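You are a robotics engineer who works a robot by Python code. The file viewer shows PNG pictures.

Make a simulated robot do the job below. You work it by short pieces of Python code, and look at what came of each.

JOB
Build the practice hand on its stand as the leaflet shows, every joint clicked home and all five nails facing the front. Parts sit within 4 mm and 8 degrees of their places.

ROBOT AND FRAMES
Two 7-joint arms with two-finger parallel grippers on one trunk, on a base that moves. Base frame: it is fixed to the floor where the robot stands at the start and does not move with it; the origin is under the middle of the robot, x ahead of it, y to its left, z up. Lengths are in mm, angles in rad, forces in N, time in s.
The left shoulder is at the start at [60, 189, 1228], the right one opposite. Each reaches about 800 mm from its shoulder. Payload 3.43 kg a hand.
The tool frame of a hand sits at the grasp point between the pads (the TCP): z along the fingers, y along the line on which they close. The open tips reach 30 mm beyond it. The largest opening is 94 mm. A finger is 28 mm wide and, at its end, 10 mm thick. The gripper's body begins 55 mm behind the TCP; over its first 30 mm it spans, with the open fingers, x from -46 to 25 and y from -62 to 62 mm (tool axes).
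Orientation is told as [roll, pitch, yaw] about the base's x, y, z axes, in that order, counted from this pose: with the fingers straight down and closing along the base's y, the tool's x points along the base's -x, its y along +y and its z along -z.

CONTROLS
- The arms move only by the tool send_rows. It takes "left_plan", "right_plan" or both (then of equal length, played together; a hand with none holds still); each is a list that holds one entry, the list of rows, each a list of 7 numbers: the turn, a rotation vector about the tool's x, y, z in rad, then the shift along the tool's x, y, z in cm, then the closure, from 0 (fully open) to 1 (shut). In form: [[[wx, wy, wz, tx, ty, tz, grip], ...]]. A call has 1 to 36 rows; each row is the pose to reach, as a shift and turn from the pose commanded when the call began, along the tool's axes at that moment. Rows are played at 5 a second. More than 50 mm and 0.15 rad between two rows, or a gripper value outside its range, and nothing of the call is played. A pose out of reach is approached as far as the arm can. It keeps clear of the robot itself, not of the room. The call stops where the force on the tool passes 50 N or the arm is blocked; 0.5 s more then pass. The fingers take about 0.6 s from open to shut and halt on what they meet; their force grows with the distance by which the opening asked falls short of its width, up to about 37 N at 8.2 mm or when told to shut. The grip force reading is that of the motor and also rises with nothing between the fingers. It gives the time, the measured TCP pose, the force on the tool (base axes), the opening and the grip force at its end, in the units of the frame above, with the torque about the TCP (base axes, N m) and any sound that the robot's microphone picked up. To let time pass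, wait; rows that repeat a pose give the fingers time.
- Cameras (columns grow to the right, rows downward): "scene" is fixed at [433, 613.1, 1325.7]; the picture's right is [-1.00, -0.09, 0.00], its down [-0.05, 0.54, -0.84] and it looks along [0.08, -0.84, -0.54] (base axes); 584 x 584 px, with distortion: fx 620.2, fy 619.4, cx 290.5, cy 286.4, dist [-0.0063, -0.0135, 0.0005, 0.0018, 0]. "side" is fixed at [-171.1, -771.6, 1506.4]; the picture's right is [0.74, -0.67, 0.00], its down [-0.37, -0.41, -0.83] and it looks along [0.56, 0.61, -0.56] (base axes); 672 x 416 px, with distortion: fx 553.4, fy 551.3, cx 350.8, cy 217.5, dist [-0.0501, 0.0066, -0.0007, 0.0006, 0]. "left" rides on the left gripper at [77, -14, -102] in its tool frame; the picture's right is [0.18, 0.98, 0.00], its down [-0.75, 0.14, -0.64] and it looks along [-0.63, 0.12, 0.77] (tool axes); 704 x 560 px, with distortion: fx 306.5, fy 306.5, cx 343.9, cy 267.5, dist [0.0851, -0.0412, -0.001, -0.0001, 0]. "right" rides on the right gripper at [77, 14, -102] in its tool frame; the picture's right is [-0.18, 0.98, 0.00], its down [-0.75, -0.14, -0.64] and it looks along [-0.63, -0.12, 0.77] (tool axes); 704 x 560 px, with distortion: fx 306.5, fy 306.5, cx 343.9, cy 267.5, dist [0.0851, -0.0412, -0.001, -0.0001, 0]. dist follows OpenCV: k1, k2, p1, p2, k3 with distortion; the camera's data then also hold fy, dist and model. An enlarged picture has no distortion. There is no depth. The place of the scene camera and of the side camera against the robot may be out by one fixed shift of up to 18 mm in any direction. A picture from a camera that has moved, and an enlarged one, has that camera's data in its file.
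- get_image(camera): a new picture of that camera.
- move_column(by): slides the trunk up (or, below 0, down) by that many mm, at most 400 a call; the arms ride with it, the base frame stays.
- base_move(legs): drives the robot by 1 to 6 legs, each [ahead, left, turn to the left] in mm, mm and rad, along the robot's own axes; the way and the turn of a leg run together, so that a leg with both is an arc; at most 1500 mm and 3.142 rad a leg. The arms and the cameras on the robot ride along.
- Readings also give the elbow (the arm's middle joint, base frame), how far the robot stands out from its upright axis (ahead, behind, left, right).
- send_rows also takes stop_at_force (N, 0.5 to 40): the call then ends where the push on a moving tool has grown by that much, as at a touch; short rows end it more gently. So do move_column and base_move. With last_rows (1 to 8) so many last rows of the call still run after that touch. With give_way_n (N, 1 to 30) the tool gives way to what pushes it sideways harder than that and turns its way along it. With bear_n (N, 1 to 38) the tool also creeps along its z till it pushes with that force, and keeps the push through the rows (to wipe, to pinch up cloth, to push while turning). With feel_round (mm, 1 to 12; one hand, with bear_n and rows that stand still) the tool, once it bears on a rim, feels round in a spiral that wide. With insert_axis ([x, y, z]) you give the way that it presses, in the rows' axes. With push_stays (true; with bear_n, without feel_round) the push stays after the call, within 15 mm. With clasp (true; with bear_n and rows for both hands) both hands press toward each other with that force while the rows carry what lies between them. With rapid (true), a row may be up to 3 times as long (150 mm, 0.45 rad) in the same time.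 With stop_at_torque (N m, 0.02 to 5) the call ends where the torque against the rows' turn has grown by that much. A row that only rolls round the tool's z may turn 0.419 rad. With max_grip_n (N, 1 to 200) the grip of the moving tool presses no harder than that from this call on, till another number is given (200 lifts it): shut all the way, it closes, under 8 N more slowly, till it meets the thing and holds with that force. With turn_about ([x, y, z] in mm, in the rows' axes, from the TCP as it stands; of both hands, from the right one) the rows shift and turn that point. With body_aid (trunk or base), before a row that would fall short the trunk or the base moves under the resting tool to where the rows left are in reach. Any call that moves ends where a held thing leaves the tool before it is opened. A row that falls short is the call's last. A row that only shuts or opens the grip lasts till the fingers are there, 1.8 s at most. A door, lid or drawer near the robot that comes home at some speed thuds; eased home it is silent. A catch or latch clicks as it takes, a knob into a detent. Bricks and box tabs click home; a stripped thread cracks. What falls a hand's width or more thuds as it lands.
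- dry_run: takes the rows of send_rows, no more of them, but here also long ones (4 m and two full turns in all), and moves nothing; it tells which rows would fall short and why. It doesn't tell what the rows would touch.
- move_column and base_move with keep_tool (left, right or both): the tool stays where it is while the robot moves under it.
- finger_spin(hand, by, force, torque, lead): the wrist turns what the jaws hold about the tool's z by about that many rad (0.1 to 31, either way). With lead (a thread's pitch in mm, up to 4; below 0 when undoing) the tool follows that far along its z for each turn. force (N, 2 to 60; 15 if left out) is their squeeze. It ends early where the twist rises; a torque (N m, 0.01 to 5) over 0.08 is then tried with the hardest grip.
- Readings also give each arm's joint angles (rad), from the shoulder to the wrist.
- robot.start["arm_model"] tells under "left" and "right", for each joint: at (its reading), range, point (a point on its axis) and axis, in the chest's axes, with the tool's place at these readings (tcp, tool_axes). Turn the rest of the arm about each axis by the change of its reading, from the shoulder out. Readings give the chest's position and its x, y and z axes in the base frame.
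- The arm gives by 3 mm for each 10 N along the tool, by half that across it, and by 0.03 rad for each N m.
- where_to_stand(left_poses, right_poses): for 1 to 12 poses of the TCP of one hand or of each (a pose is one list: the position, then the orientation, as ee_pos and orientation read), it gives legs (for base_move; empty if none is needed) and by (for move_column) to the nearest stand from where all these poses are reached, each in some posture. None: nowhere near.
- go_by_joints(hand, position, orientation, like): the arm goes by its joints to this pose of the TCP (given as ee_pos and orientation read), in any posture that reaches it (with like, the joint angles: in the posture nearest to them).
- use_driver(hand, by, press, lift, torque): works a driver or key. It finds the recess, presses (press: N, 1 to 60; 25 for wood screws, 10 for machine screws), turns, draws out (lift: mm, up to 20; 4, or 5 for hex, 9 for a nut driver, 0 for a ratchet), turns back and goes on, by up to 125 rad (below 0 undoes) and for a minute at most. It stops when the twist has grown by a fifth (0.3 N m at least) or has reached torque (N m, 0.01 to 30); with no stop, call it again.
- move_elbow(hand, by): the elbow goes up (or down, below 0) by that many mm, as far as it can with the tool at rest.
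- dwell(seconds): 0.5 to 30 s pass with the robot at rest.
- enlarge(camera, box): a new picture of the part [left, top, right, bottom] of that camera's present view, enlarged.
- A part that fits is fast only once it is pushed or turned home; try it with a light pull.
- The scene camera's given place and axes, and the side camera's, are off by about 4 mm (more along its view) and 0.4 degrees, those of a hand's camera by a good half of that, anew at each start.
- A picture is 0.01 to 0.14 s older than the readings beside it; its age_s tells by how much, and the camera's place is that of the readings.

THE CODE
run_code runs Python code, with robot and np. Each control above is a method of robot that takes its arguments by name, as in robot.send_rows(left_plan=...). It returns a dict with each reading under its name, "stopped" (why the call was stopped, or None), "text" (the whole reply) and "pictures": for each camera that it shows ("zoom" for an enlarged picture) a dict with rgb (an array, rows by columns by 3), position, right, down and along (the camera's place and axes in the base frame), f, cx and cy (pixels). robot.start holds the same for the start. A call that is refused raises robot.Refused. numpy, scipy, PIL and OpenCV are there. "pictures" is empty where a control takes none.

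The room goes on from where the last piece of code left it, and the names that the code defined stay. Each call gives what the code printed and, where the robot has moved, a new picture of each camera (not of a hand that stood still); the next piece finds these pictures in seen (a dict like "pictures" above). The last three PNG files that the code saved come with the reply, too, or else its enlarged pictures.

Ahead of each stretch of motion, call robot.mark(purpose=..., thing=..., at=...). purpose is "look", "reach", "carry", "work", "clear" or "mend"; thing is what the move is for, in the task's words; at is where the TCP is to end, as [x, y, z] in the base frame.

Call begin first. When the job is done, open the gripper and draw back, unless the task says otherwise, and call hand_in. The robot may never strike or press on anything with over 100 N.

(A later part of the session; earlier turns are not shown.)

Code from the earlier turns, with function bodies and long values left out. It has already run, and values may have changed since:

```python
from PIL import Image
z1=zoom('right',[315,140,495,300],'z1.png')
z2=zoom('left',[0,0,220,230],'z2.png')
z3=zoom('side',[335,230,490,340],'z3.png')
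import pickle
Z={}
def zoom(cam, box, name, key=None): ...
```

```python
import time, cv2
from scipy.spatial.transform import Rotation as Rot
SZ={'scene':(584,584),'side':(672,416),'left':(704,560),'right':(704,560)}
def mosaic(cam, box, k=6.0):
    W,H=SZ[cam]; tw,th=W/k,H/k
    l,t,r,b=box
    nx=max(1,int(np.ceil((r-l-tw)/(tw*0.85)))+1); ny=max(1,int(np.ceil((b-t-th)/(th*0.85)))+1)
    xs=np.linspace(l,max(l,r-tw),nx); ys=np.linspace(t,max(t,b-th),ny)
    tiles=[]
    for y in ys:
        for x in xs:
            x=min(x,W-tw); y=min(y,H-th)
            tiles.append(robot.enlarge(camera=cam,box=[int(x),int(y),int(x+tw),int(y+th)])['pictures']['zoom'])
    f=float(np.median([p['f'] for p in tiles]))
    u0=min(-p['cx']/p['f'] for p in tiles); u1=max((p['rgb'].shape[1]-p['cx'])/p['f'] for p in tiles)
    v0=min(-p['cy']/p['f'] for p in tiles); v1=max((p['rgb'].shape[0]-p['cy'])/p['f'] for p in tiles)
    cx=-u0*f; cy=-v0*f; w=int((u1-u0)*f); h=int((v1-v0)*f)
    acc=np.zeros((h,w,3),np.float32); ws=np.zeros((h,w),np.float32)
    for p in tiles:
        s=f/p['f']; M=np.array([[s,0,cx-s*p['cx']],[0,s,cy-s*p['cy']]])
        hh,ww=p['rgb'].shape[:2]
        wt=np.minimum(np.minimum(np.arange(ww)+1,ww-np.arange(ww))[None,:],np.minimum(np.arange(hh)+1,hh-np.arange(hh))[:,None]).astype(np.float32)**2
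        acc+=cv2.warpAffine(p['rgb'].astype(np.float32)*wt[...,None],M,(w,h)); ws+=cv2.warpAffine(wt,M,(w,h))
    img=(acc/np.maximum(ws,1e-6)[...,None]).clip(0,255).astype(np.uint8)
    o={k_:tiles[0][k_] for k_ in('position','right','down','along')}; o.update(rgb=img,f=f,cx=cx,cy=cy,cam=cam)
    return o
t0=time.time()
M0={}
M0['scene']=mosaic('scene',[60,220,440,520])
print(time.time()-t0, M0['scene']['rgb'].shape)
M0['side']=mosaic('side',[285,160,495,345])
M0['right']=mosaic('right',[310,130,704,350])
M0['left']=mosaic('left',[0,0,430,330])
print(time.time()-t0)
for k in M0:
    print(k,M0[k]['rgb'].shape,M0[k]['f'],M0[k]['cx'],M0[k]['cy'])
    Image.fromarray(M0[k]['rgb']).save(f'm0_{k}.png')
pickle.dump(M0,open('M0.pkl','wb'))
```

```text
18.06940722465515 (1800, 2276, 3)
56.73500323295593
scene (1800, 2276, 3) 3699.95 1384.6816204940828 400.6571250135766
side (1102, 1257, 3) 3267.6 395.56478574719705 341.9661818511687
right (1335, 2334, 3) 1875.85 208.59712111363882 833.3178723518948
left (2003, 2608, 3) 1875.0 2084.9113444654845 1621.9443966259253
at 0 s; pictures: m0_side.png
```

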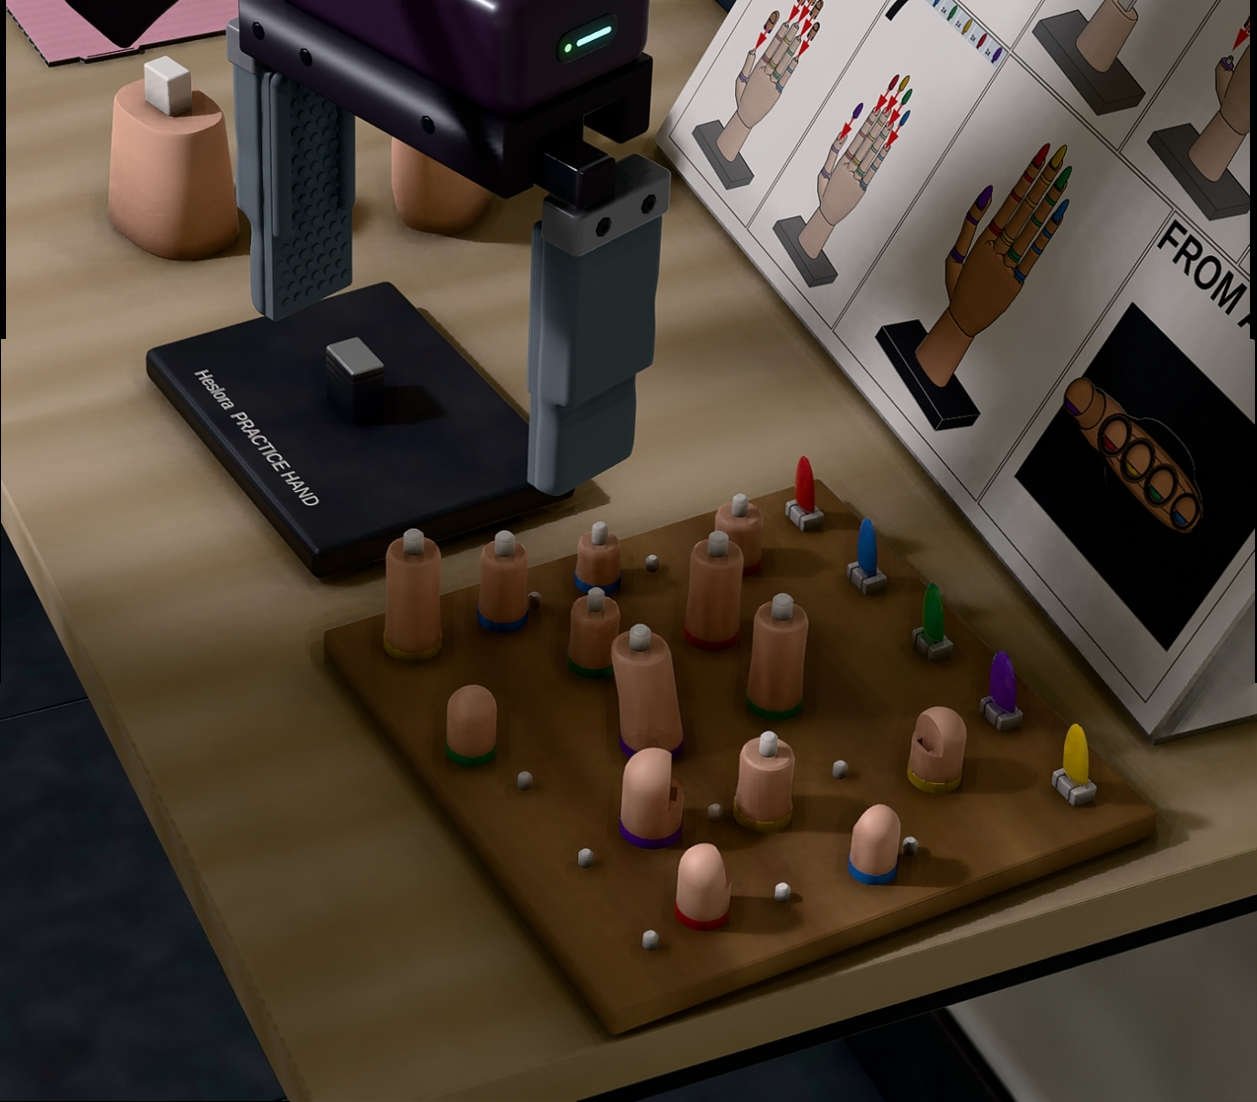

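View /workdir/runs/start0/m0_scene.png

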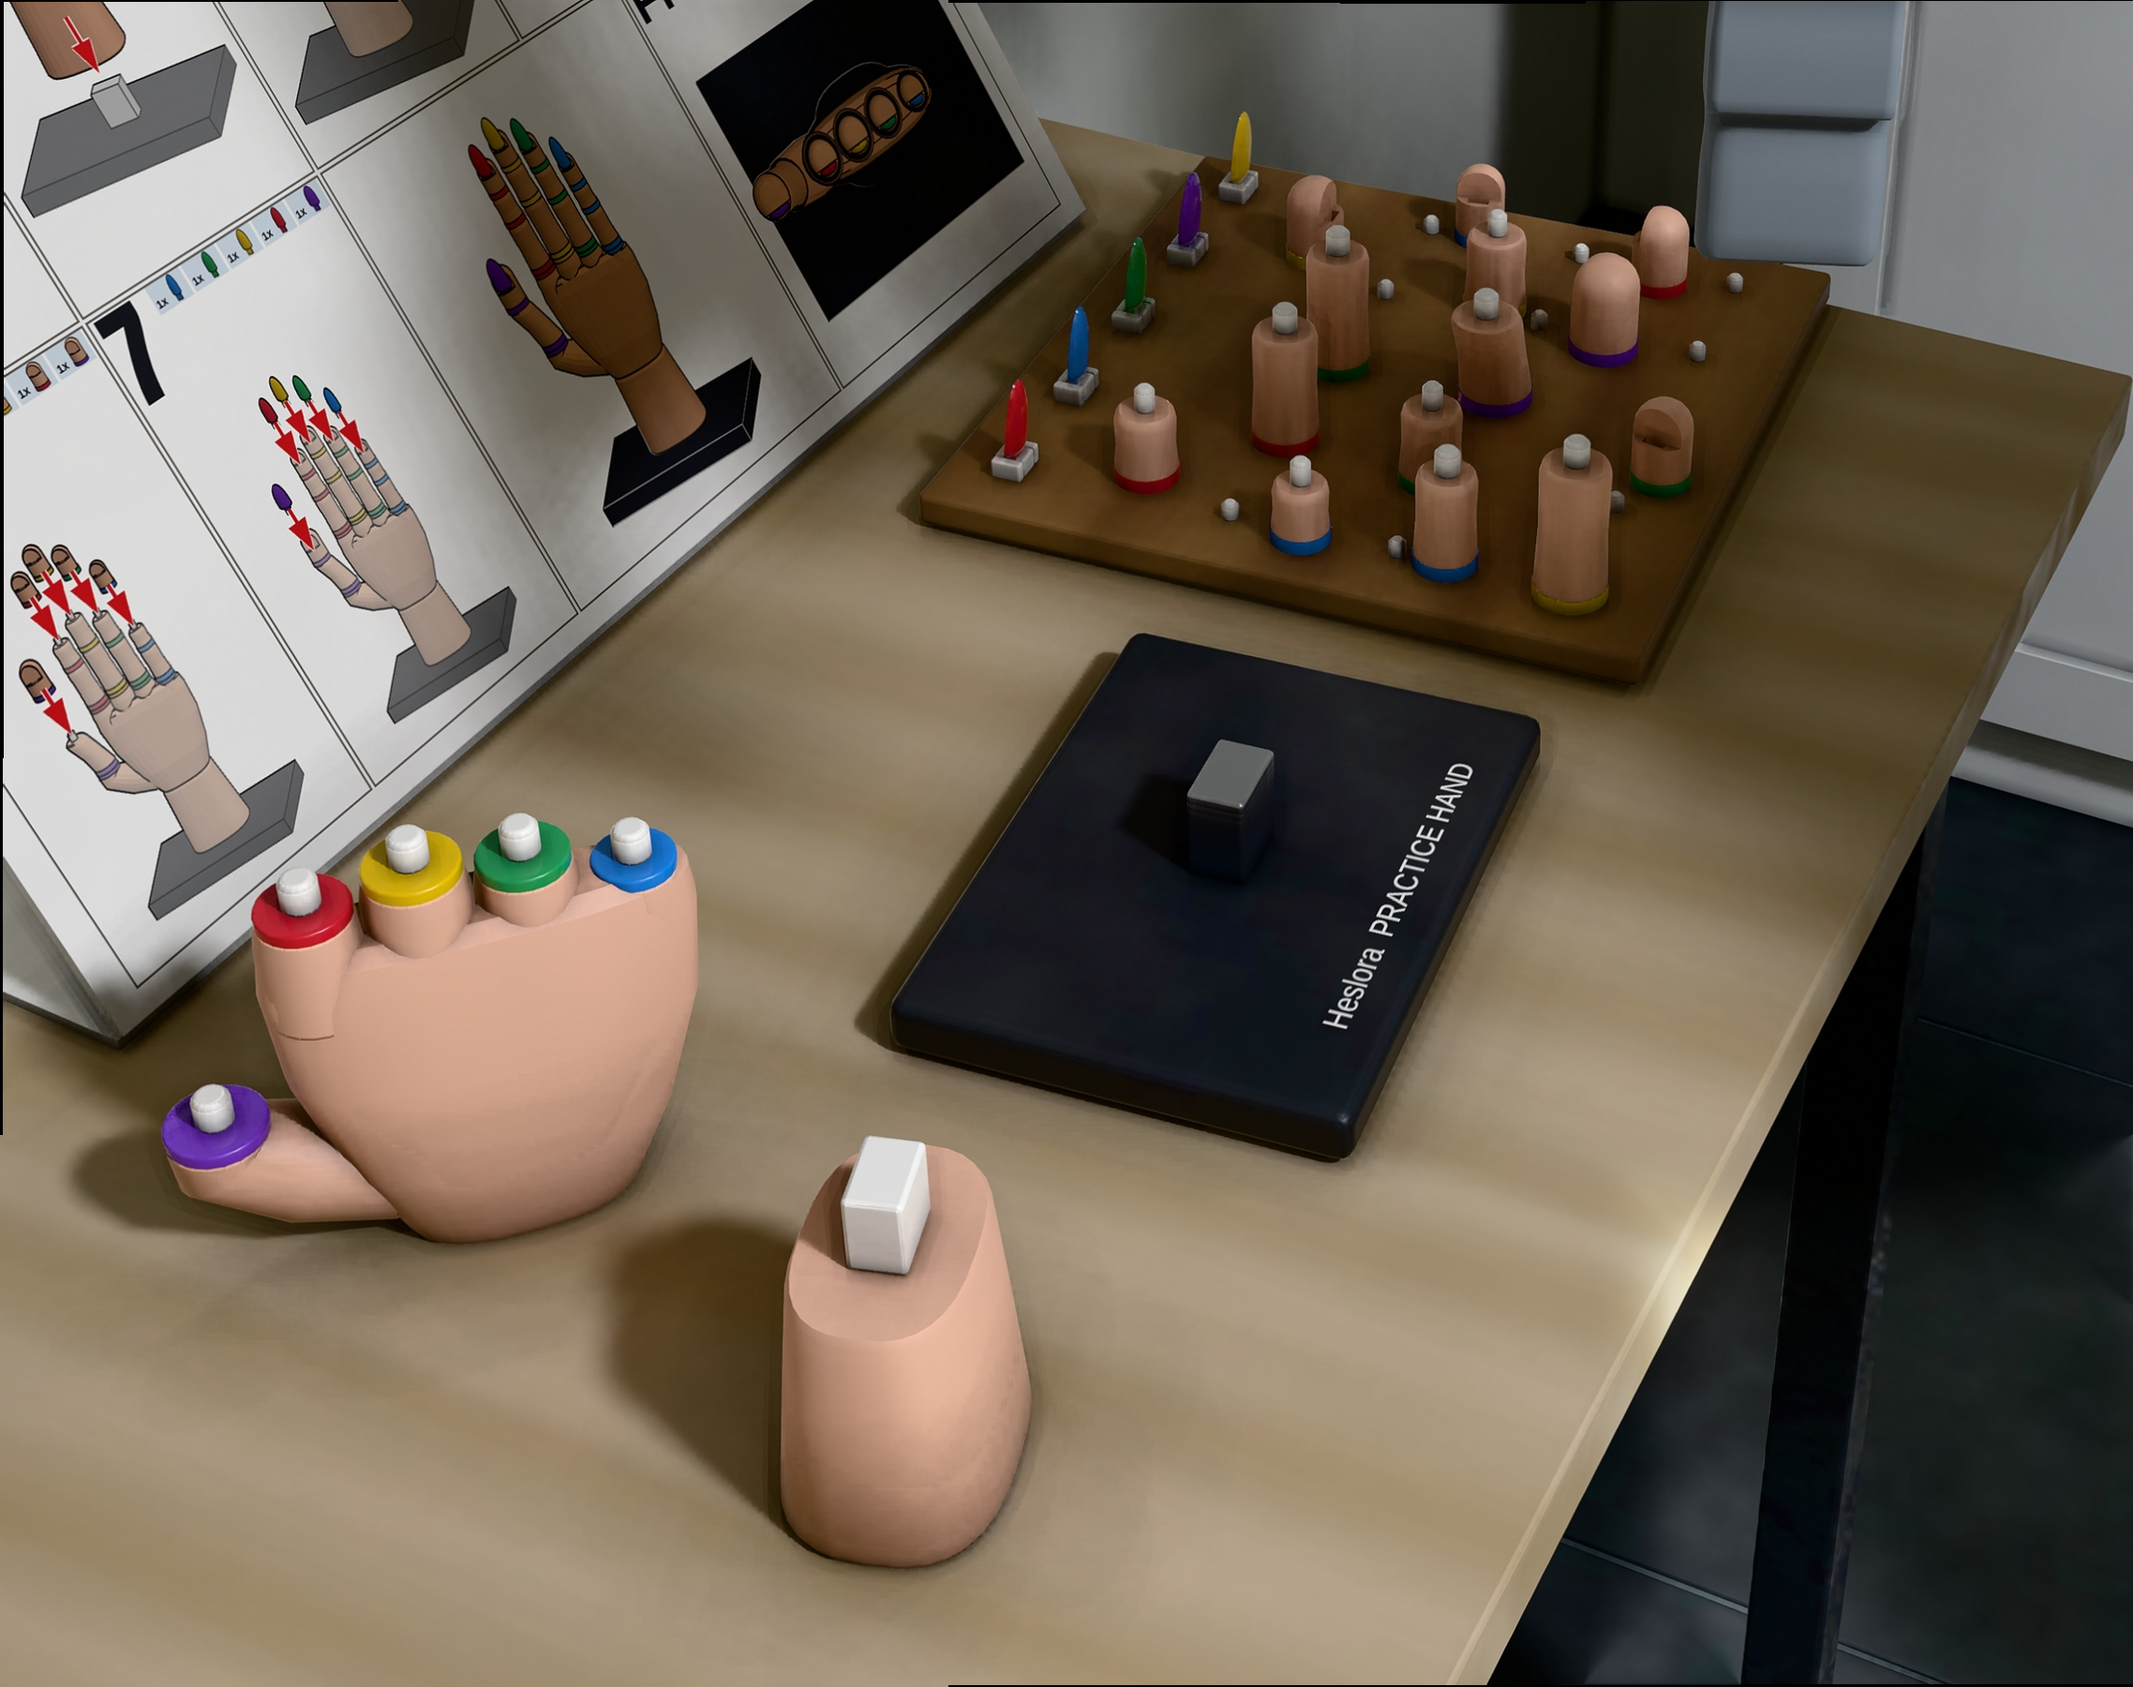

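View /workdir/runs/start0/m0_right.png

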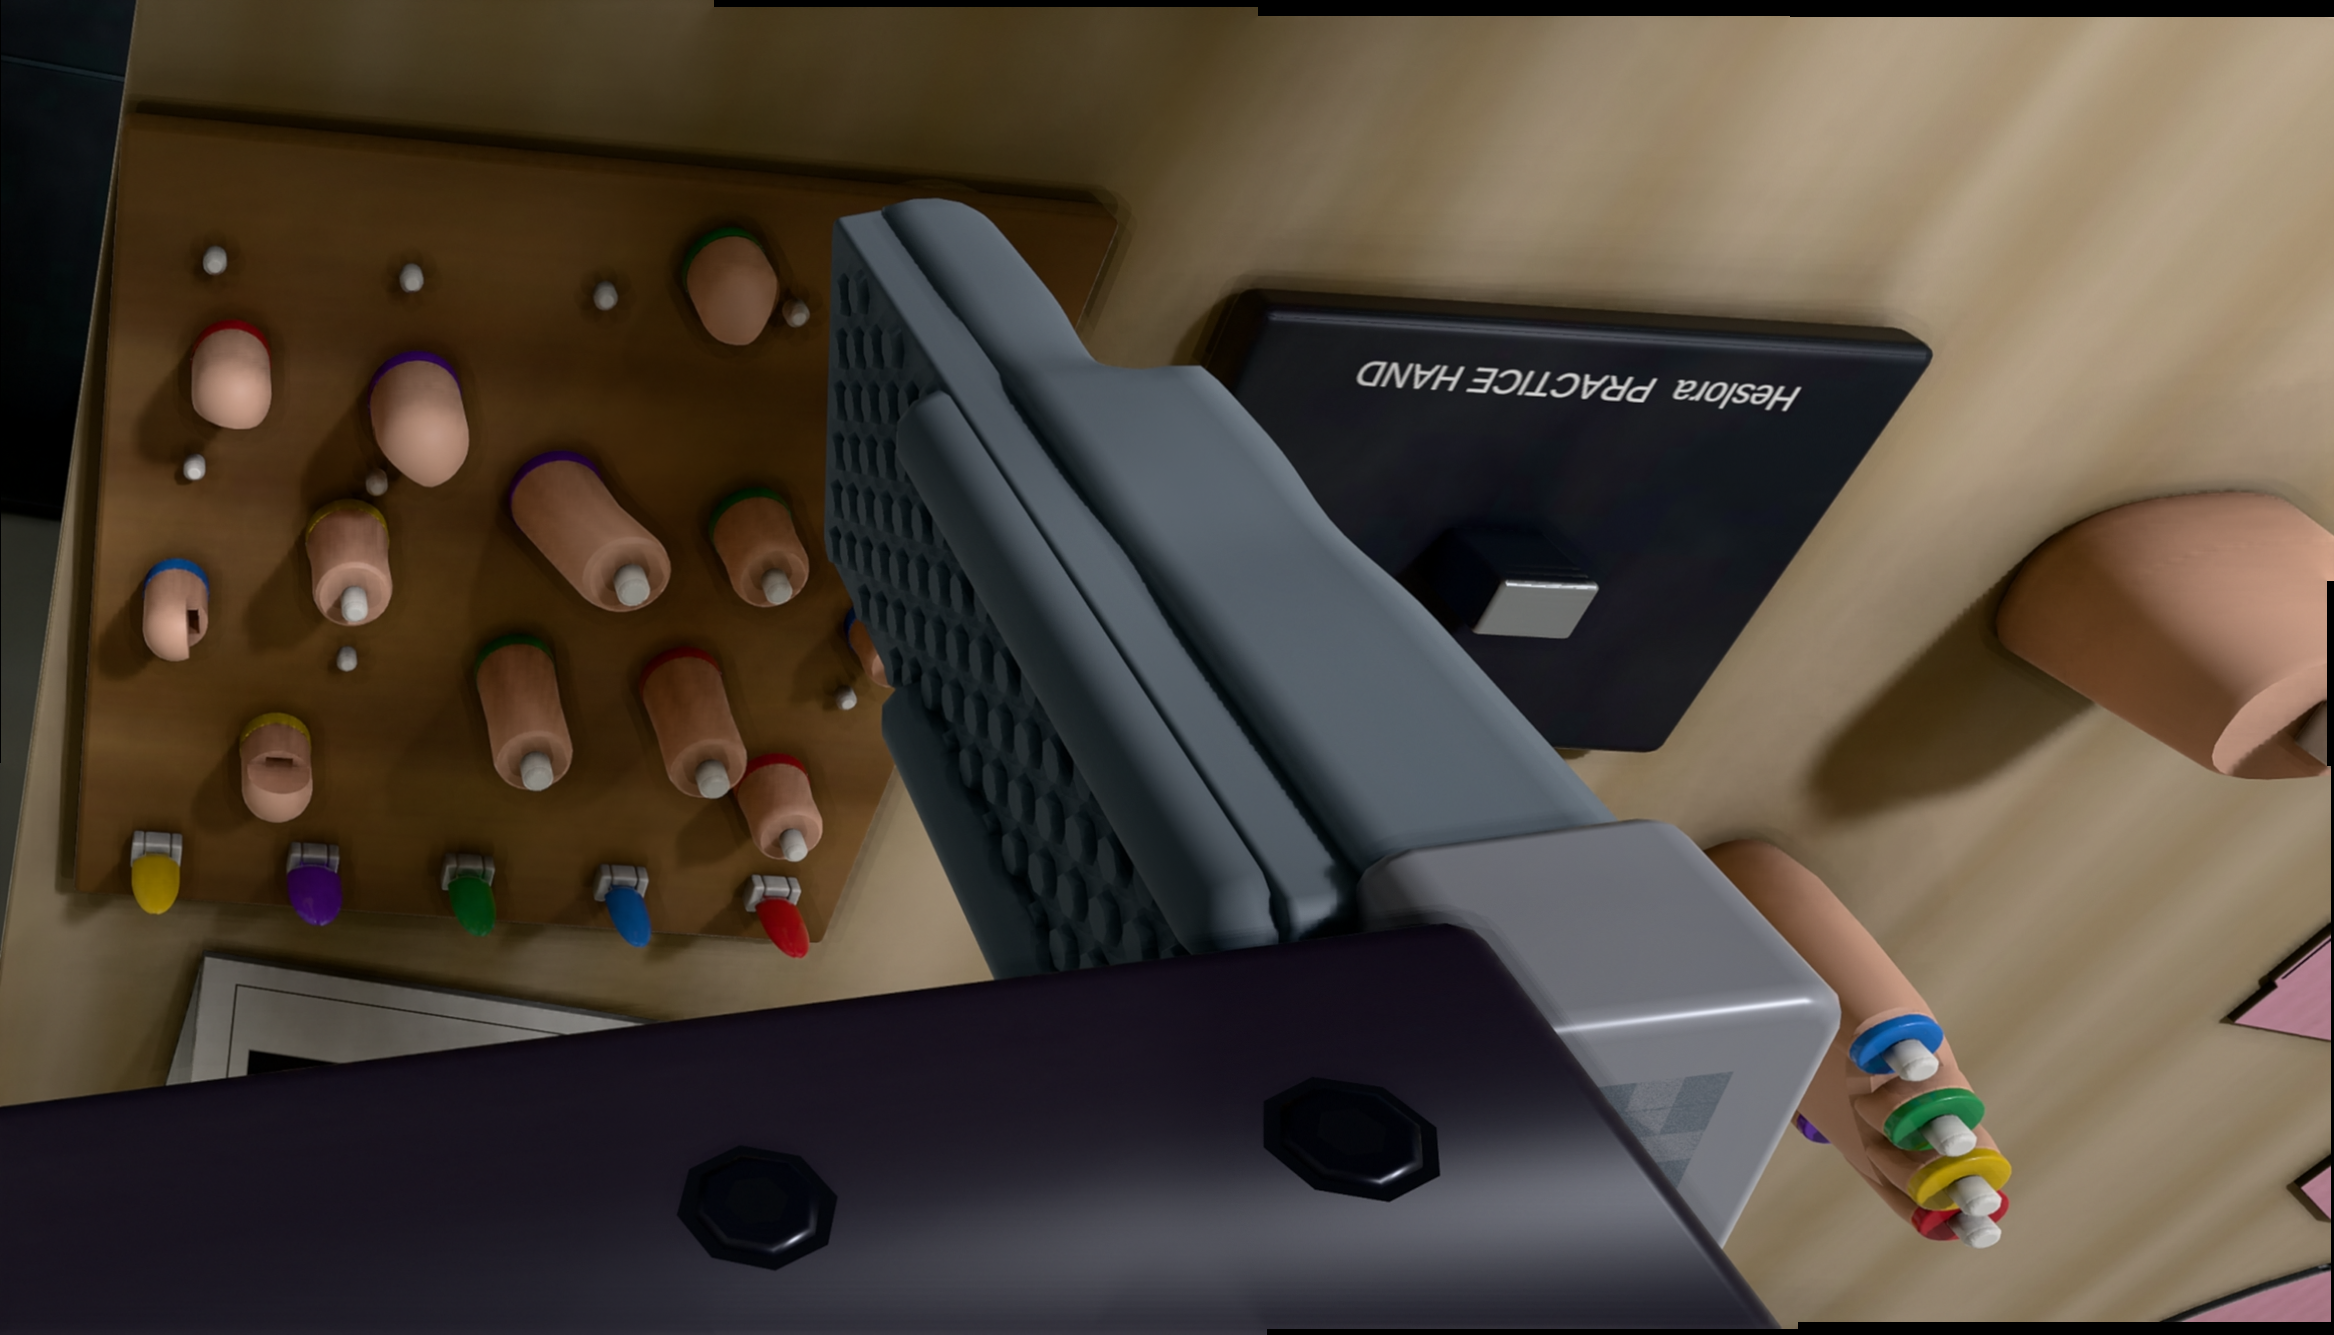

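View /workdir/runs/start0/m0_left.png

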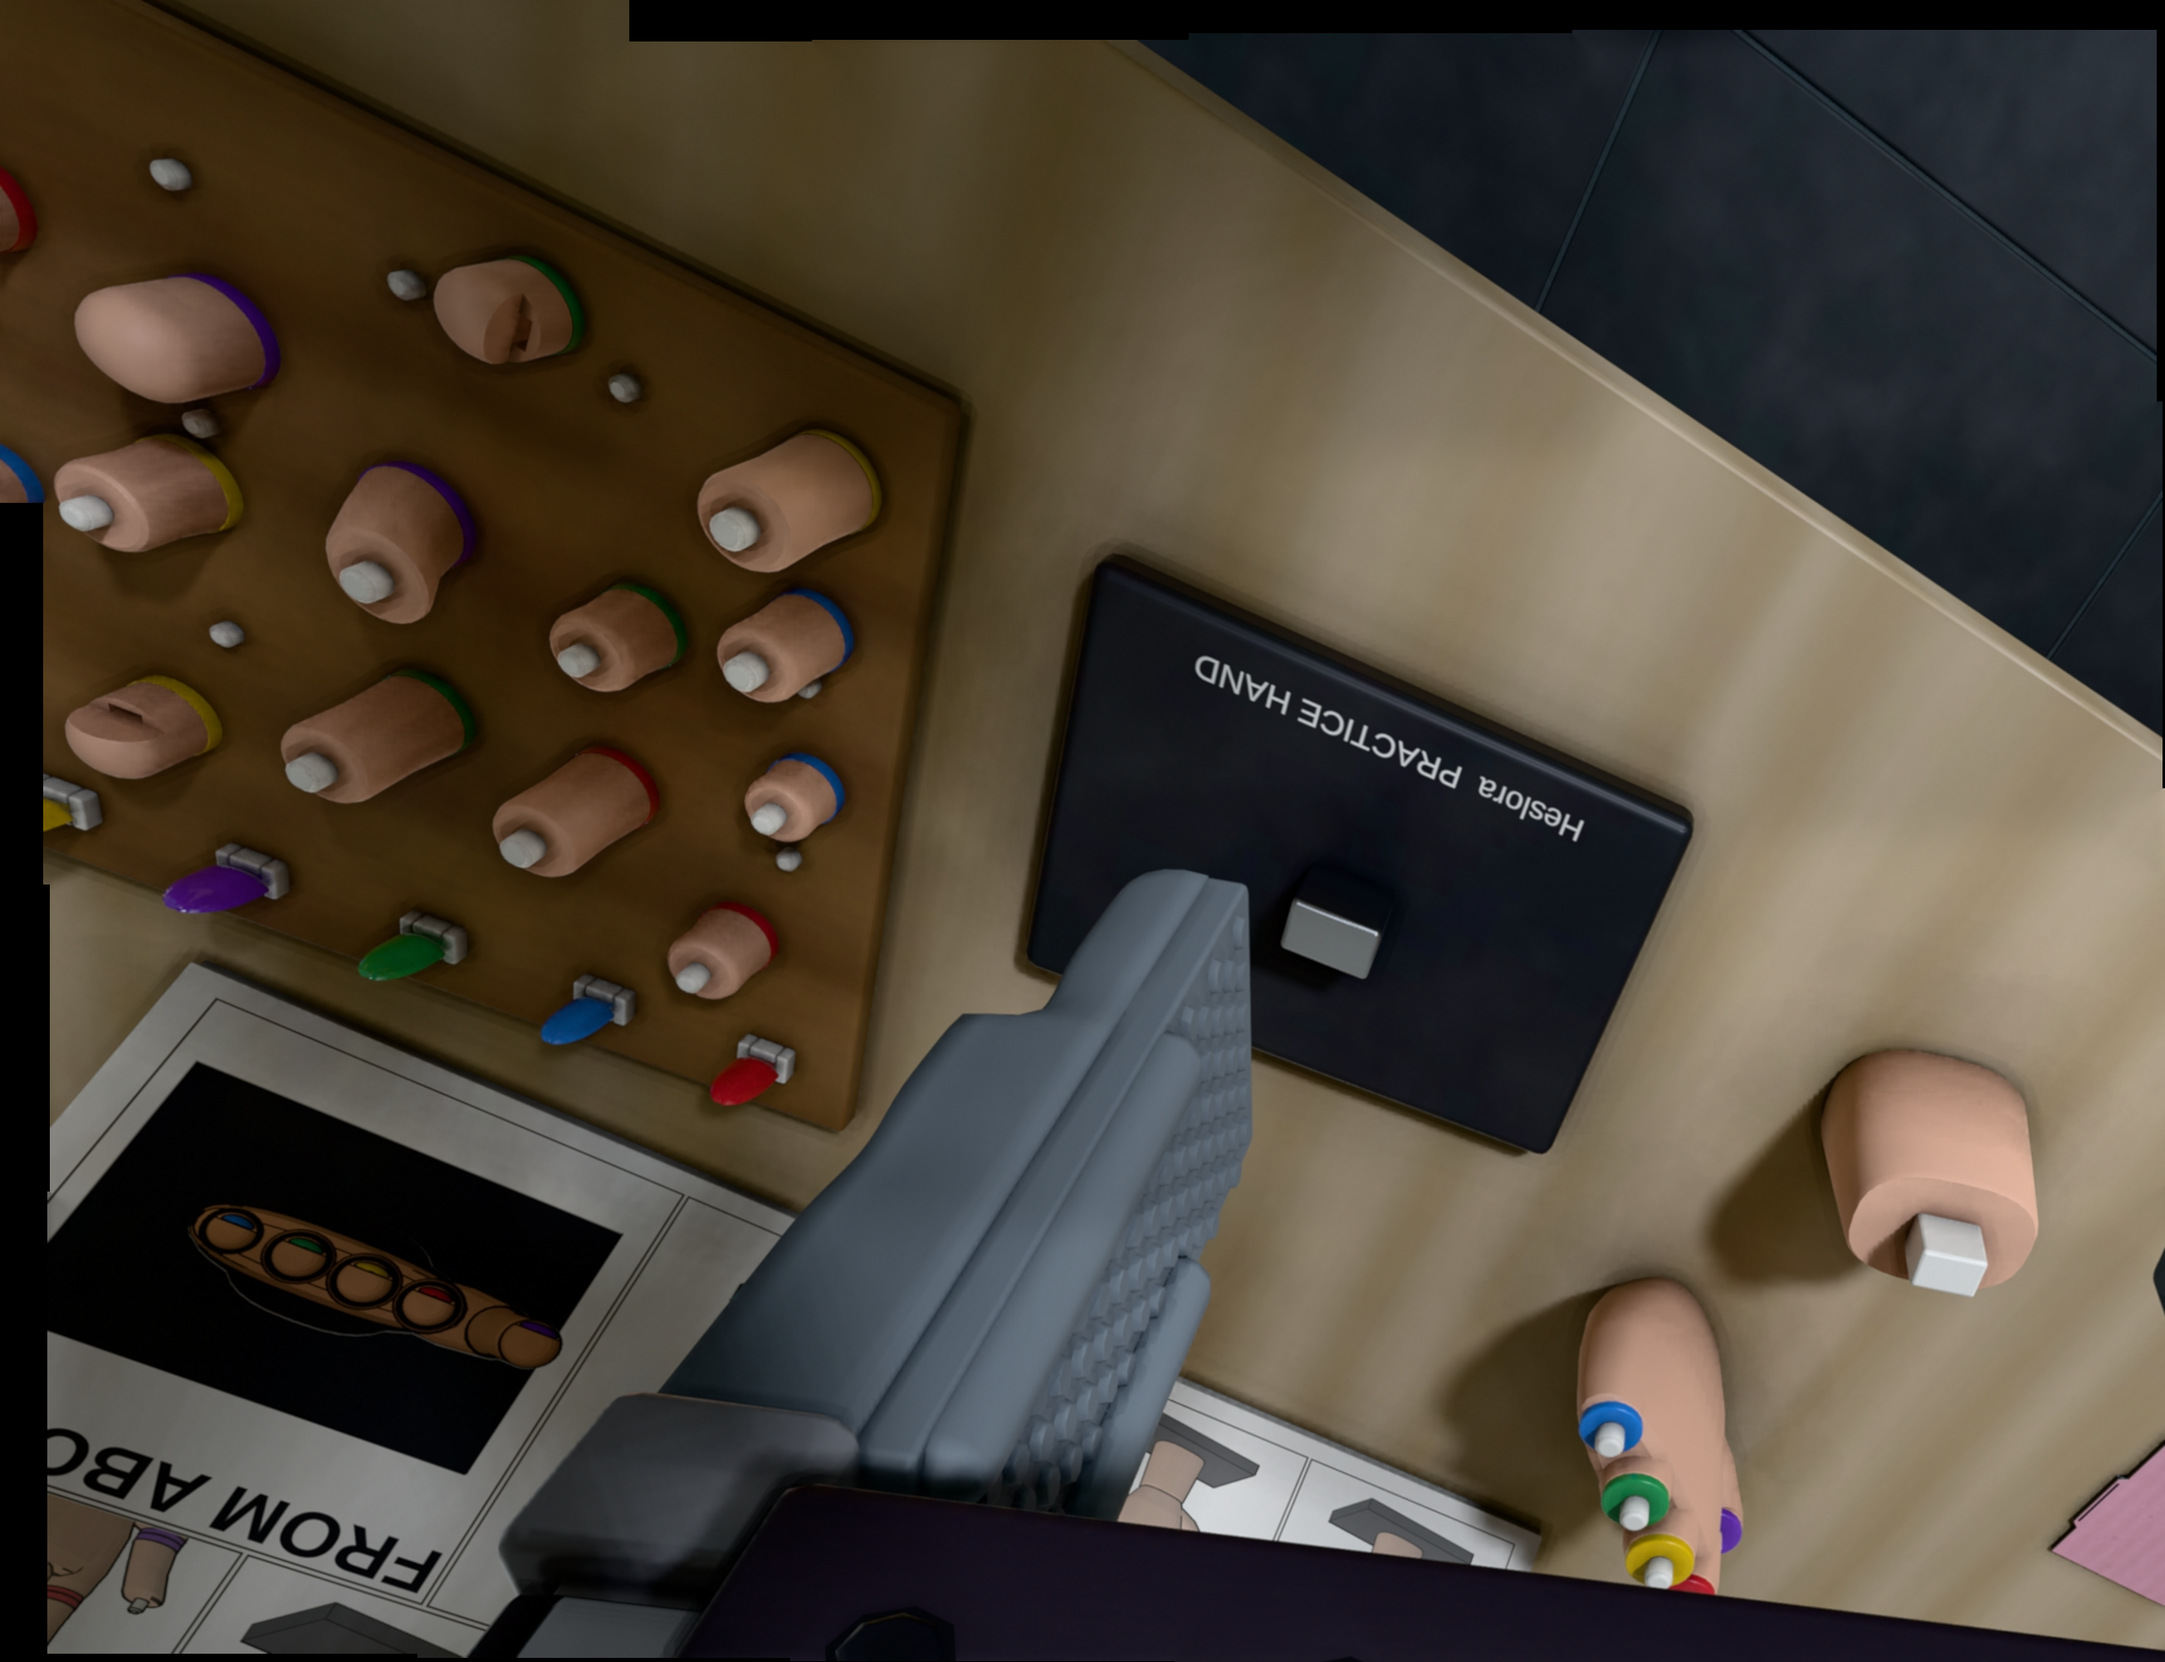

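```python
from scipy.optimize import least_squares
np.set_printoptions(precision=2,suppress=True,linewidth=170)
PICS={'s0':M0['scene'],'d0':M0['side'],'r0':M0['right'],'l0':M0['left']}
ks=2276/2160; kl=2608/2188
raw={
'pinA':dict(r0=(215,260),s0=(1757,286),d0=(650,940)),
'pinB':dict(r0=(411,277),s0=(1719,355),d0=(585,857),l0=(172,176)),
'pinC':dict(r0=(605,296),d0=(524,780),l0=(410,288)),
'pinD':dict(r0=(797,313),l0=(630,392)),
'pinE':dict(r0=(194,467),s0=(1601,256),d0=(782,891)),
'pinF':dict(r0=(376,482),s0=(1558,323),d0=(715,811),l0=(201,428)),
'pinG':dict(r0=(346,658),s0=(1403,292),d0=(839,769),l0=(228,641)),
'pinH':dict(r0=(846,698),s0=(1245,516),d0=(652,563),l0=(797,868)),
'pinI':dict(s0=(1449,227),d0=(910,845)),
'Py':dict(s0=(1597,457),d0=(413,542),l0=(742,535)),
'Pb':dict(s0=(1466,467),d0=(504,544),l0=(754,679)),
'Mb':dict(s0=(1317,476),d0=(599,533),l0=(777,827)),
'Mr':dict(s0=(1159,403),d0=(740,505),l0=(700,989),r0=(793,844)),
'Pr':dict(s0=(1301,322),d0=(718,544),l0=(528,857),r0=(712,779)),
'Pg':dict(s0=(1355,243),d0=(782,606),l0=(314,779),r0=(536,771)),
'Mg':dict(s0=(1450,400),d0=(596,600),l0=(584,667),r0=(777,588)),
'Pp':dict(s0=(1505,307),d0=(639,637),l0=(370,587),r0=(631,584)),
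'My':dict(s0=(1517,226),d0=(768,744),l0=(86,518),r0=(354,603)),
'st':dict(s0=(1246.5,783),d0=(354,356),r0=(1536,609),l0=(1345.5,949)),
'st1':dict(s0=(1237,749),d0=(384,365),r0=(1473,634),l0=(1294,955)),
'st2':dict(s0=(1290,759),d0=(352,375),r0=(1505,581),l0=(1311,909)),
'st3':dict(s0=(1257,817),d0=(325,347),r0=(1598,584),l0=(1396,943)),
'st4':dict(s0=(1202,806),d0=(356,338),r0=(1568,638),l0=(1381,990)),
'wr':dict(s0=(895,1187.5),d0=(167.5,67.5),l0=(1966,1286.5)),
'wr1':dict(s0=(877,1150),d0=(191,70),l0=(1926,1298)),
'wr2':dict(s0=(938,1156),d0=(167,79),l0=(1934,1263)),
'wr3':dict(s0=(913,1226),d0=(144,64),l0=(2008,1275)),
'wr4':dict(s0=(852,1218),d0=(168,56),l0=(1997,1310)),
'kb':dict(s0=(639,850),r0=(1913,1060),l0=(1627,1455)),
'kg':dict(s0=(526,846),r0=(1951,1135),l0=(1651,1529)),
'ky':dict(s0=(412,859),r0=(1975,1195),l0=(1675,1588)),
'kr':dict(s0=(303,902),r0=(1976,1231)),
}
OBS=[]
for n,d in raw.items():
    for p,uv in d.items():
        k={'s0':ks,'l0':kl}.get(p,1); OBS.append((p,n,(np.array(uv,float)+.5)*k-.5,1.5))
CAL={c:np.zeros(6) for c in SZ}
def Rn(p):
    R=np.array([p['right'],p['down'],p['along']],float).T
    U,_,Vt=np.linalg.svd(R); return U@Vt
def campose(p,cal=None):
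    c=(cal or CAL)[p['cam']]; R=p.get('_R')
    if R is None: R=p['_R']=Rn(p)
    return np.array(p['position'])+R@c[:3], R@Rot.from_rotvec(c[3:]).as_matrix()
def proj(p,X,cal=None):
    C,R=campose(p,cal); q=(np.asarray(X,float)-C)@R
    return np.stack([p['f']*q[...,0]/q[...,2]+p['cx'],p['f']*q[...,1]/q[...,2]+p['cy']],-1)
def ray(p,uv):
    C,R=campose(p); d=R@np.array([(uv[0]-p['cx'])/p['f'],(uv[1]-p['cy'])/p['f'],1]); return C,d/np.linalg.norm(d)
def tri(lst):
    A=np.zeros((3,3));b=np.zeros(3)
    for p,uv in lst:
        C,d=ray(p,uv); P=np.eye(3)-np.outer(d,d); A+=P;b+=P@C
    return np.linalg.solve(A,b)
def atz(p,uv,z):
    C,d=ray(p,uv); return C+d*(z-C[2])/d[2]
PT={}
def BA(extra=None,verbose=True):
    names=sorted({o[1] for o in OBS}); idx={n:i for i,n in enumerate(names)}
    X0=np.array([PT[n] if n in PT else tri([(PICS[o[0]],o[2]) for o in OBS if o[1]==n]) for n in names])
    cams=list(SZ); grp={}
    for o in OBS: grp.setdefault(o[0],[]).append(o)
    grp={p:(np.array([idx[o[1]] for o in l]),np.array([o[2] for o in l]),np.array([o[3] for o in l])) for p,l in grp.items()}
    def fun(x):
        cal={c:x[6*i:6*i+6]*np.array([1,1,1,.001,.001,.001]) for i,c in enumerate(cams)}; sh=x[24:27]; X=x[27:].reshape(-1,3); r=[]
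        for p,(ii,uv,s) in grp.items(): r.append(((proj(PICS[p],X[ii],cal)-uv)/s[:,None]).ravel())
        for c in cams:
            if c in('scene','side'):
                R=Rn(PICS['s0' if c=='scene' else 'd0']); r+= [(cal[c][:3]-R.T@sh)/np.array([2.5,2.5,4]),cal[c][3:]/0.005]
            else: r+=[cal[c][:3]/1.5,cal[c][3:]/0.003]
        r.append(sh/9)
        if extra: r.append(extra(cal,{n:X[i] for n,i in idx.items()}))
        return np.concatenate(r)
    x0=np.concatenate([np.concatenate([CAL[c]*np.array([1,1,1,1000,1000,1000]) for c in cams]),np.zeros(3),X0.ravel()])
    s=least_squares(fun,x0,loss='soft_l1',f_scale=2)
    for i,c in enumerate(cams): CAL[c]=s.x[6*i:6*i+6]*np.array([1,1,1,.001,.001,.001])
    for n,i in idx.items(): PT[n]=s.x[27+3*i:30+3*i].copy()
    cov=np.linalg.inv(s.jac.T@s.jac); sd=np.sqrt(np.diag(cov))
    if verbose:
        for i,c in enumerate(cams): print(c,s.x[6*i:6*i+6],'sd',sd[6*i:6*i+6])
        print('shift',s.x[24:27])
        for p,(ii,uv,sg) in grp.items():
            e=proj(PICS[p],np.array([PT[names[i]] for i in ii]))-uv; w=np.argmax((e**2).sum(1)); print(p,'rms',np.sqrt((e**2).mean()).round(2),'worst',names[ii[w]],e[w])
    return {n:sd[27+3*i:30+3*i] for n,i in idx.items()}
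sd=BA()
for n in PT: print(n,PT[n],sd[n])
```

```text
scene [-9.38 15.98 12.07  0.22  0.36 -0.73] sd [2.28 2.56 2.93 2.51 2.14 2.72]
side [ 7.17 12.26 14.61 -2.32  3.01 -1.9 ] sd [2.79 3.21 3.62 2.47 2.18 2.81]
left [ 0.68 -1.1  -2.91 -0.61 -0.52  3.  ] sd [1.27 1.32 1.64 2.33 2.13 1.72]
right [ 0.13  1.27  2.12  0.33  0.31 -0.13] sd [1.24 1.34 1.59 2.42 2.15 1.73]
shift [  8.92  -0.44 -18.54]
r0 rms 0.71 worst Mg [-1.22 -1.47]
s0 rms 0.66 worst wr2 [-0.89 -1.91]
d0 rms 0.92 worst wr2 [2.92 2.75]
l0 rms 1.05 worst wr2 [ 5.07 -1.38]
Mb [ 510.06 -144.77  789.04] [1.72 1.36 1.96]
Mg [ 477.17 -175.42  795.18] [1.67 1.34 1.92]
Mr [ 555.11 -170.25  792.83] [1.79 1.37 1.96]
My [ 463.4  -266.46  796.98] [1.68 1.4  1.96]
Pb [ 471.03 -136.9   799.82] [1.65 1.34 1.93]
Pg [ 507.29 -231.68  809.11] [1.72 1.38 1.93]
Pp [ 464.1  -207.93  805.15] [1.65 1.34 1.91]
Pr [ 518.78 -192.29  806.93] [1.72 1.35 1.92]
Py [ 437.69 -126.73  811.91] [1.6  1.32 1.9 ]
kb [628.56  77.31 840.04] [1.92 1.47 1.94]
kg [648.15  87.34 848.04] [1.96 1.49 1.94]
kr [687.35 107.52 848.05] [2.07 1.56 1.99]
ky [667.78  97.39 851.63] [2.01 1.52 1.95]
pinA [ 392.33 -284.16  770.03] [1.63 1.43 2.04]
pinB [ 403.65 -244.66  770.1 ] [1.62 1.38 1.99]
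pinC [ 415.01 -205.23  770.17] [1.62 1.35 1.98]
pinD [ 426.17 -165.74  770.61] [1.63 1.34 1.98]
pinE [ 438.56 -297.35  770.19] [1.69 1.46 2.05]
pinF [ 450.   -257.93  770.19] [1.68 1.41 2.01]
pinG [ 496.14 -271.01  769.88] [1.75 1.44 2.03]
pinH [ 530.05 -152.51  769.77] [1.76 1.37 1.99]
pinI [ 484.91 -310.44  770.08] [1.78 1.52 2.07]
st [514.22 -10.52 794.74] [1.7  1.36 1.93]
st1 [518.03 -22.86 794.94] [1.71 1.35 1.93]
st2 [505.09 -19.21 795.08] [1.69 1.36 1.92]
st3 [510.4    1.45 794.54] [1.7  1.37 1.93]
st4 [523.56  -1.54 794.73] [1.72 1.37 1.93]
wr [561.11 156.69 831.64] [1.81 1.55 1.95]
wr1 [566.34 147.57 831.8 ] [1.81 1.54 1.95]
wr2 [554.9  147.51 831.45] [1.8  1.58 1.98]
wr3 [555.84 166.12 831.73] [1.8  1.56 1.96]
wr4 [567.11 165.85 832.27] [1.83 1.59 1.97]
at 0 s; pictures: none, as the robot has not moved
```

```python
def U(p,uv):
    k={'s0':ks,'l0':kl}.get(p,1); return (PICS[p],(np.array(uv,float)+.5)*k-.5)
def T(**kw):
    l=[U(p,uv) for p,uv in kw.items()]; X=tri(l); return X,[round(float(np.linalg.norm(proj(p,X)-uv)),1) for p,uv in l]
print('board',T(s0=(933,503),d0=(818,479),r0=(820,941),l0=(855,1143)))
print('board',T(s0=(1220,159),d0=(1157,812),r0=(74,890)))
print('board',T(s0=(1852,280),d0=(615,1015)))
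print('board',T(s0=(1660,668),d0=(324,632)))
print('board bottom',T(s0=(1657,692),d0=(324,652)))
print('nail r',T(s0=(1032,384),d0=(804,456),r0=(801,957),l0=(721,1109)))
print('nail b',T(s0=(1094,310),d0=(867,518),r0=(641,946),l0=(548,1048)))
print('nail g',T(s0=(1153,240),d0=(934,583),r0=(481,935),l0=(364,982)))
print('nail p',T(s0=(1209,174),d0=(1003,651),r0=(320,925),l0=(166,910)))
print('nail y',T(s0=(1260,113),d0=(1076,723),r0=(155,914)))
print('stand text H',T(s0=(1363,1041),d0=(196,376),r0=(1798,387),l0=(1600,827)))
print('stand corner',T(s0=(1362,1133),d0=(149,356),r0=(1927,352),l0=(1705,836)))
print('stand corner',T(s0=(1555,735),d0=(318,556),r0=(1268,316),l0=(1117,571)))
print('leaflet',T(s0=(1099,215),d0=(1155,737),r0=(205,957),l0=(195,973)))
print('leaflet',T(s0=(122,1055),l0=(1558,1552)))
def crop(p,X,half,shapes=(),out=500,gain=1.0,gamma=1.0):
    C,R=campose(p); X=np.asarray(X,float); d=(X-C)@R[:,2]; uv=proj(p,X); h=half*p['f']/d; s=out/(2*h)
    M=np.array([[s,0,-s*(uv[0]-h)],[0,s,-s*(uv[1]-h)]])
    im=cv2.warpAffine(p['rgb'],M,(out,out),flags=cv2.INTER_CUBIC)
    im=(((im/255.*gain).clip(0,1)**gamma)*255).astype(np.uint8).copy()
    for sh in shapes:
        q=proj(p,np.asarray(sh,float).reshape(-1,3))@M[:,:2].T+M[:,2]
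        if len(q)==1: cv2.drawMarker(im,tuple(int(round(v)) for v in q[0]),(0,255,0),cv2.MARKER_CROSS,9,1)
        else: cv2.polylines(im,[np.round(q*16).astype(np.int32)],False,(0,255,255),1,cv2.LINE_AA,4)
    return im
def rview(p,X,half,out=500,gamma=1.0,shapes=()):
    # view re-aimed at X, upright (base z up); returns a picture dict
    C,R=campose(p); X=np.asarray(X,float); a=X-C; d=np.linalg.norm(a); a/=d
    r=np.cross(a,[0,0,1]); r/=np.linalg.norm(r); dn=np.cross(a,r); R2=np.array([r,dn,a]).T
    f=out/2/half*d; K2=np.array([[f,0,out/2],[0,f,out/2],[0,0,1]]); K=np.array([[p['f'],0,p['cx']],[0,p['f'],p['cy']],[0,0,1]])
    H=K@R.T@R2@np.linalg.inv(K2)
    im=cv2.warpPerspective(p['rgb'],H,(out,out),flags=cv2.INTER_CUBIC|cv2.WARP_INVERSE_MAP)
    im=(((im/255.)**gamma)*255).astype(np.uint8).copy(); Hi=np.linalg.inv(H)
    for sh in shapes:
        q=proj(p,np.asarray(sh,float).reshape(-1,3)); q=np.c_[q,np.ones(len(q))]@Hi.T; q=q[:,:2]/q[:,2:]
        if len(q)==1: cv2.drawMarker(im,tuple(int(round(v)) for v in q[0]),(0,255,0),cv2.MARKER_CROSS,9,1)
        else: cv2.polylines(im,[np.round(q*16).astype(np.int32)],False,(0,255,255),1,cv2.LINE_AA,4)
    return dict(im=im,H=H,p=p)
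def RV(v,uv):
    q=v['H']@np.array([uv[0],uv[1],1.]); return (v['p'],q[:2]/q[2])
def circ(c,r,n=48):
    t=np.linspace(0,2*np.pi,n+1); return np.c_[c[0]+r*np.cos(t),c[1]+r*np.sin(t),np.full(n+1,c[2])]
def sheet(ims,cols,name):
    ims=[i['im'] if isinstance(i,dict) else i for i in ims]
    while len(ims)%cols: ims.append(np.zeros_like(ims[0]))
    Image.fromarray(np.vstack([np.hstack(ims[i:i+cols]) for i in range(0,len(ims),cols)])).save(name)
V=[rview(PICS['s0'],[561,156.7,795],50,700),rview(PICS['d0'],[561,156.7,795],50,700),rview(PICS['l0'],[561,156.7,795],50,700),rview(PICS['r0'],[561,156.7,795],50,700)]
sheet(V,2,'a.png')
```

```text
board (array([ 615.78, -155.54,  766.08]), [2.5, 0.8, 2.1, 4.9])
board (array([ 559.49, -352.84,  766.79]), [1.5, 1.9, 2.8])
board (array([ 363.94, -296.84,  766.33]), [1.4, 1.3])
board (array([ 419.46, -100.32,  766.55]), [1.5, 1.0])
board bottom (array([ 419.4 , -100.85,  758.21]), [0.3, 0.2])
nail r (array([ 588.7 , -169.68,  797.58]), [2.0, 0.7, 3.0, 5.3])
nail b (array([ 577.69, -209.19,  797.33]), [1.8, 0.4, 2.0, 4.6])
nail g (array([ 566.43, -248.67,  797.34]), [1.4, 0.9, 2.0, 4.9])
nail p (array([ 554.74, -287.95,  797.79]), [1.9, 0.9, 3.0, 7.3])
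nail y (array([ 544.1 , -327.13,  797.7 ]), [1.1, 1.0, 2.1])
stand text H (array([482.61,  46.6 , 771.09]), [1.7, 1.2, 1.4, 3.9])
stand corner (array([480.55,  72.66, 768.85]), [3.8, 1.8, 1.9, 3.0])
stand corner (array([444.87, -67.9 , 768.8 ]), [1.2, 1.6, 5.1, 5.1])
leaflet (array([ 595.41, -324.83,  760.43]), [3.4, 2.4, 2.0, 2.9])
leaflet (array([756.94,  64.47, 760.47]), [0.2, 0.1])
at 0 s; pictures: a.png
```

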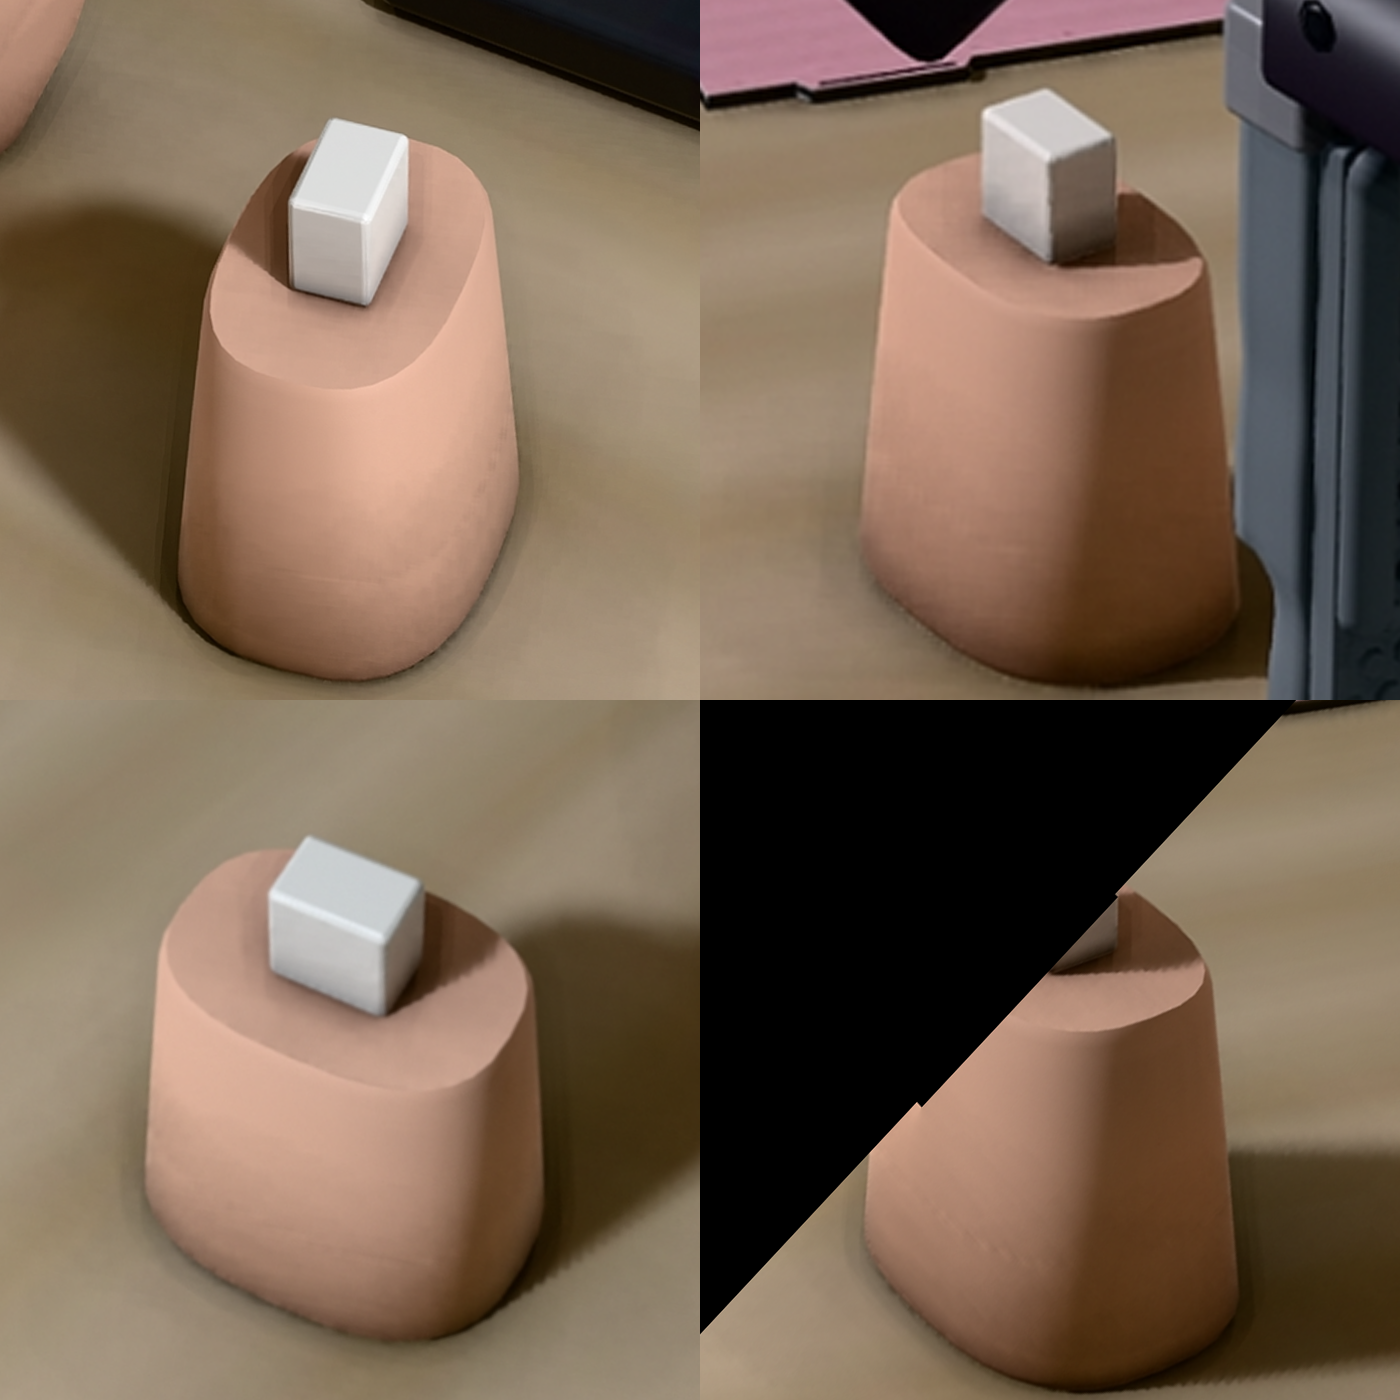

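```python
print('wr2 bottom',tri([RV(V[1],(352,263)),RV(V[2],(385,315))]), 'top', tri([RV(V[1],(351,160)),RV(V[2],(385,243)),RV(V[0],(408,137))]))
def sup(c,a,b,yaw,e=2.6,n=64):
    t=np.linspace(0,2*np.pi,n+1); x=b*np.sign(np.cos(t))*abs(np.cos(t))**(2/e); y=a*np.sign(np.sin(t))*abs(np.sin(t))**(2/e)
    cs,sn=np.cos(yaw),np.sin(yaw); return np.c_[c[0]+cs*x-sn*y,c[1]+sn*x+cs*y,np.full(n+1,c[2])]
def rect(c,a,b,yaw):
    x=np.array([-b,b,b,-b,-b]);y=np.array([-a,-a,a,a,-a]); cs,sn=np.cos(yaw),np.sin(yaw); return np.c_[c[0]+cs*x-sn*y,c[1]+sn*x+cs*y,np.full(5,c[2])]
wy=np.radians(-2.7); wc=[561.1,156.7]
sh=[sup(wc+[817],29,19,wy),sup(wc+[758],33,23,wy),rect(wc+[831.7],9.6,6,wy),rect(wc+[817],9.6,6,wy)]
V=[rview(PICS[k],[561,156.7,795],50,560,shapes=sh) for k in('s0','d0','l0')]
sheet(V,3,'a.png')
VP=[rview(PICS[k],[668,97,805],70,700) for k in('s0','l0','r0','d0')]
sheet(VP,2,'b.png')
```

```text
wr2 bottom [555.5  149.13 814.75] top [554.88 148.86 831.81]
at 0 s; pictures: a.png, b.png
```

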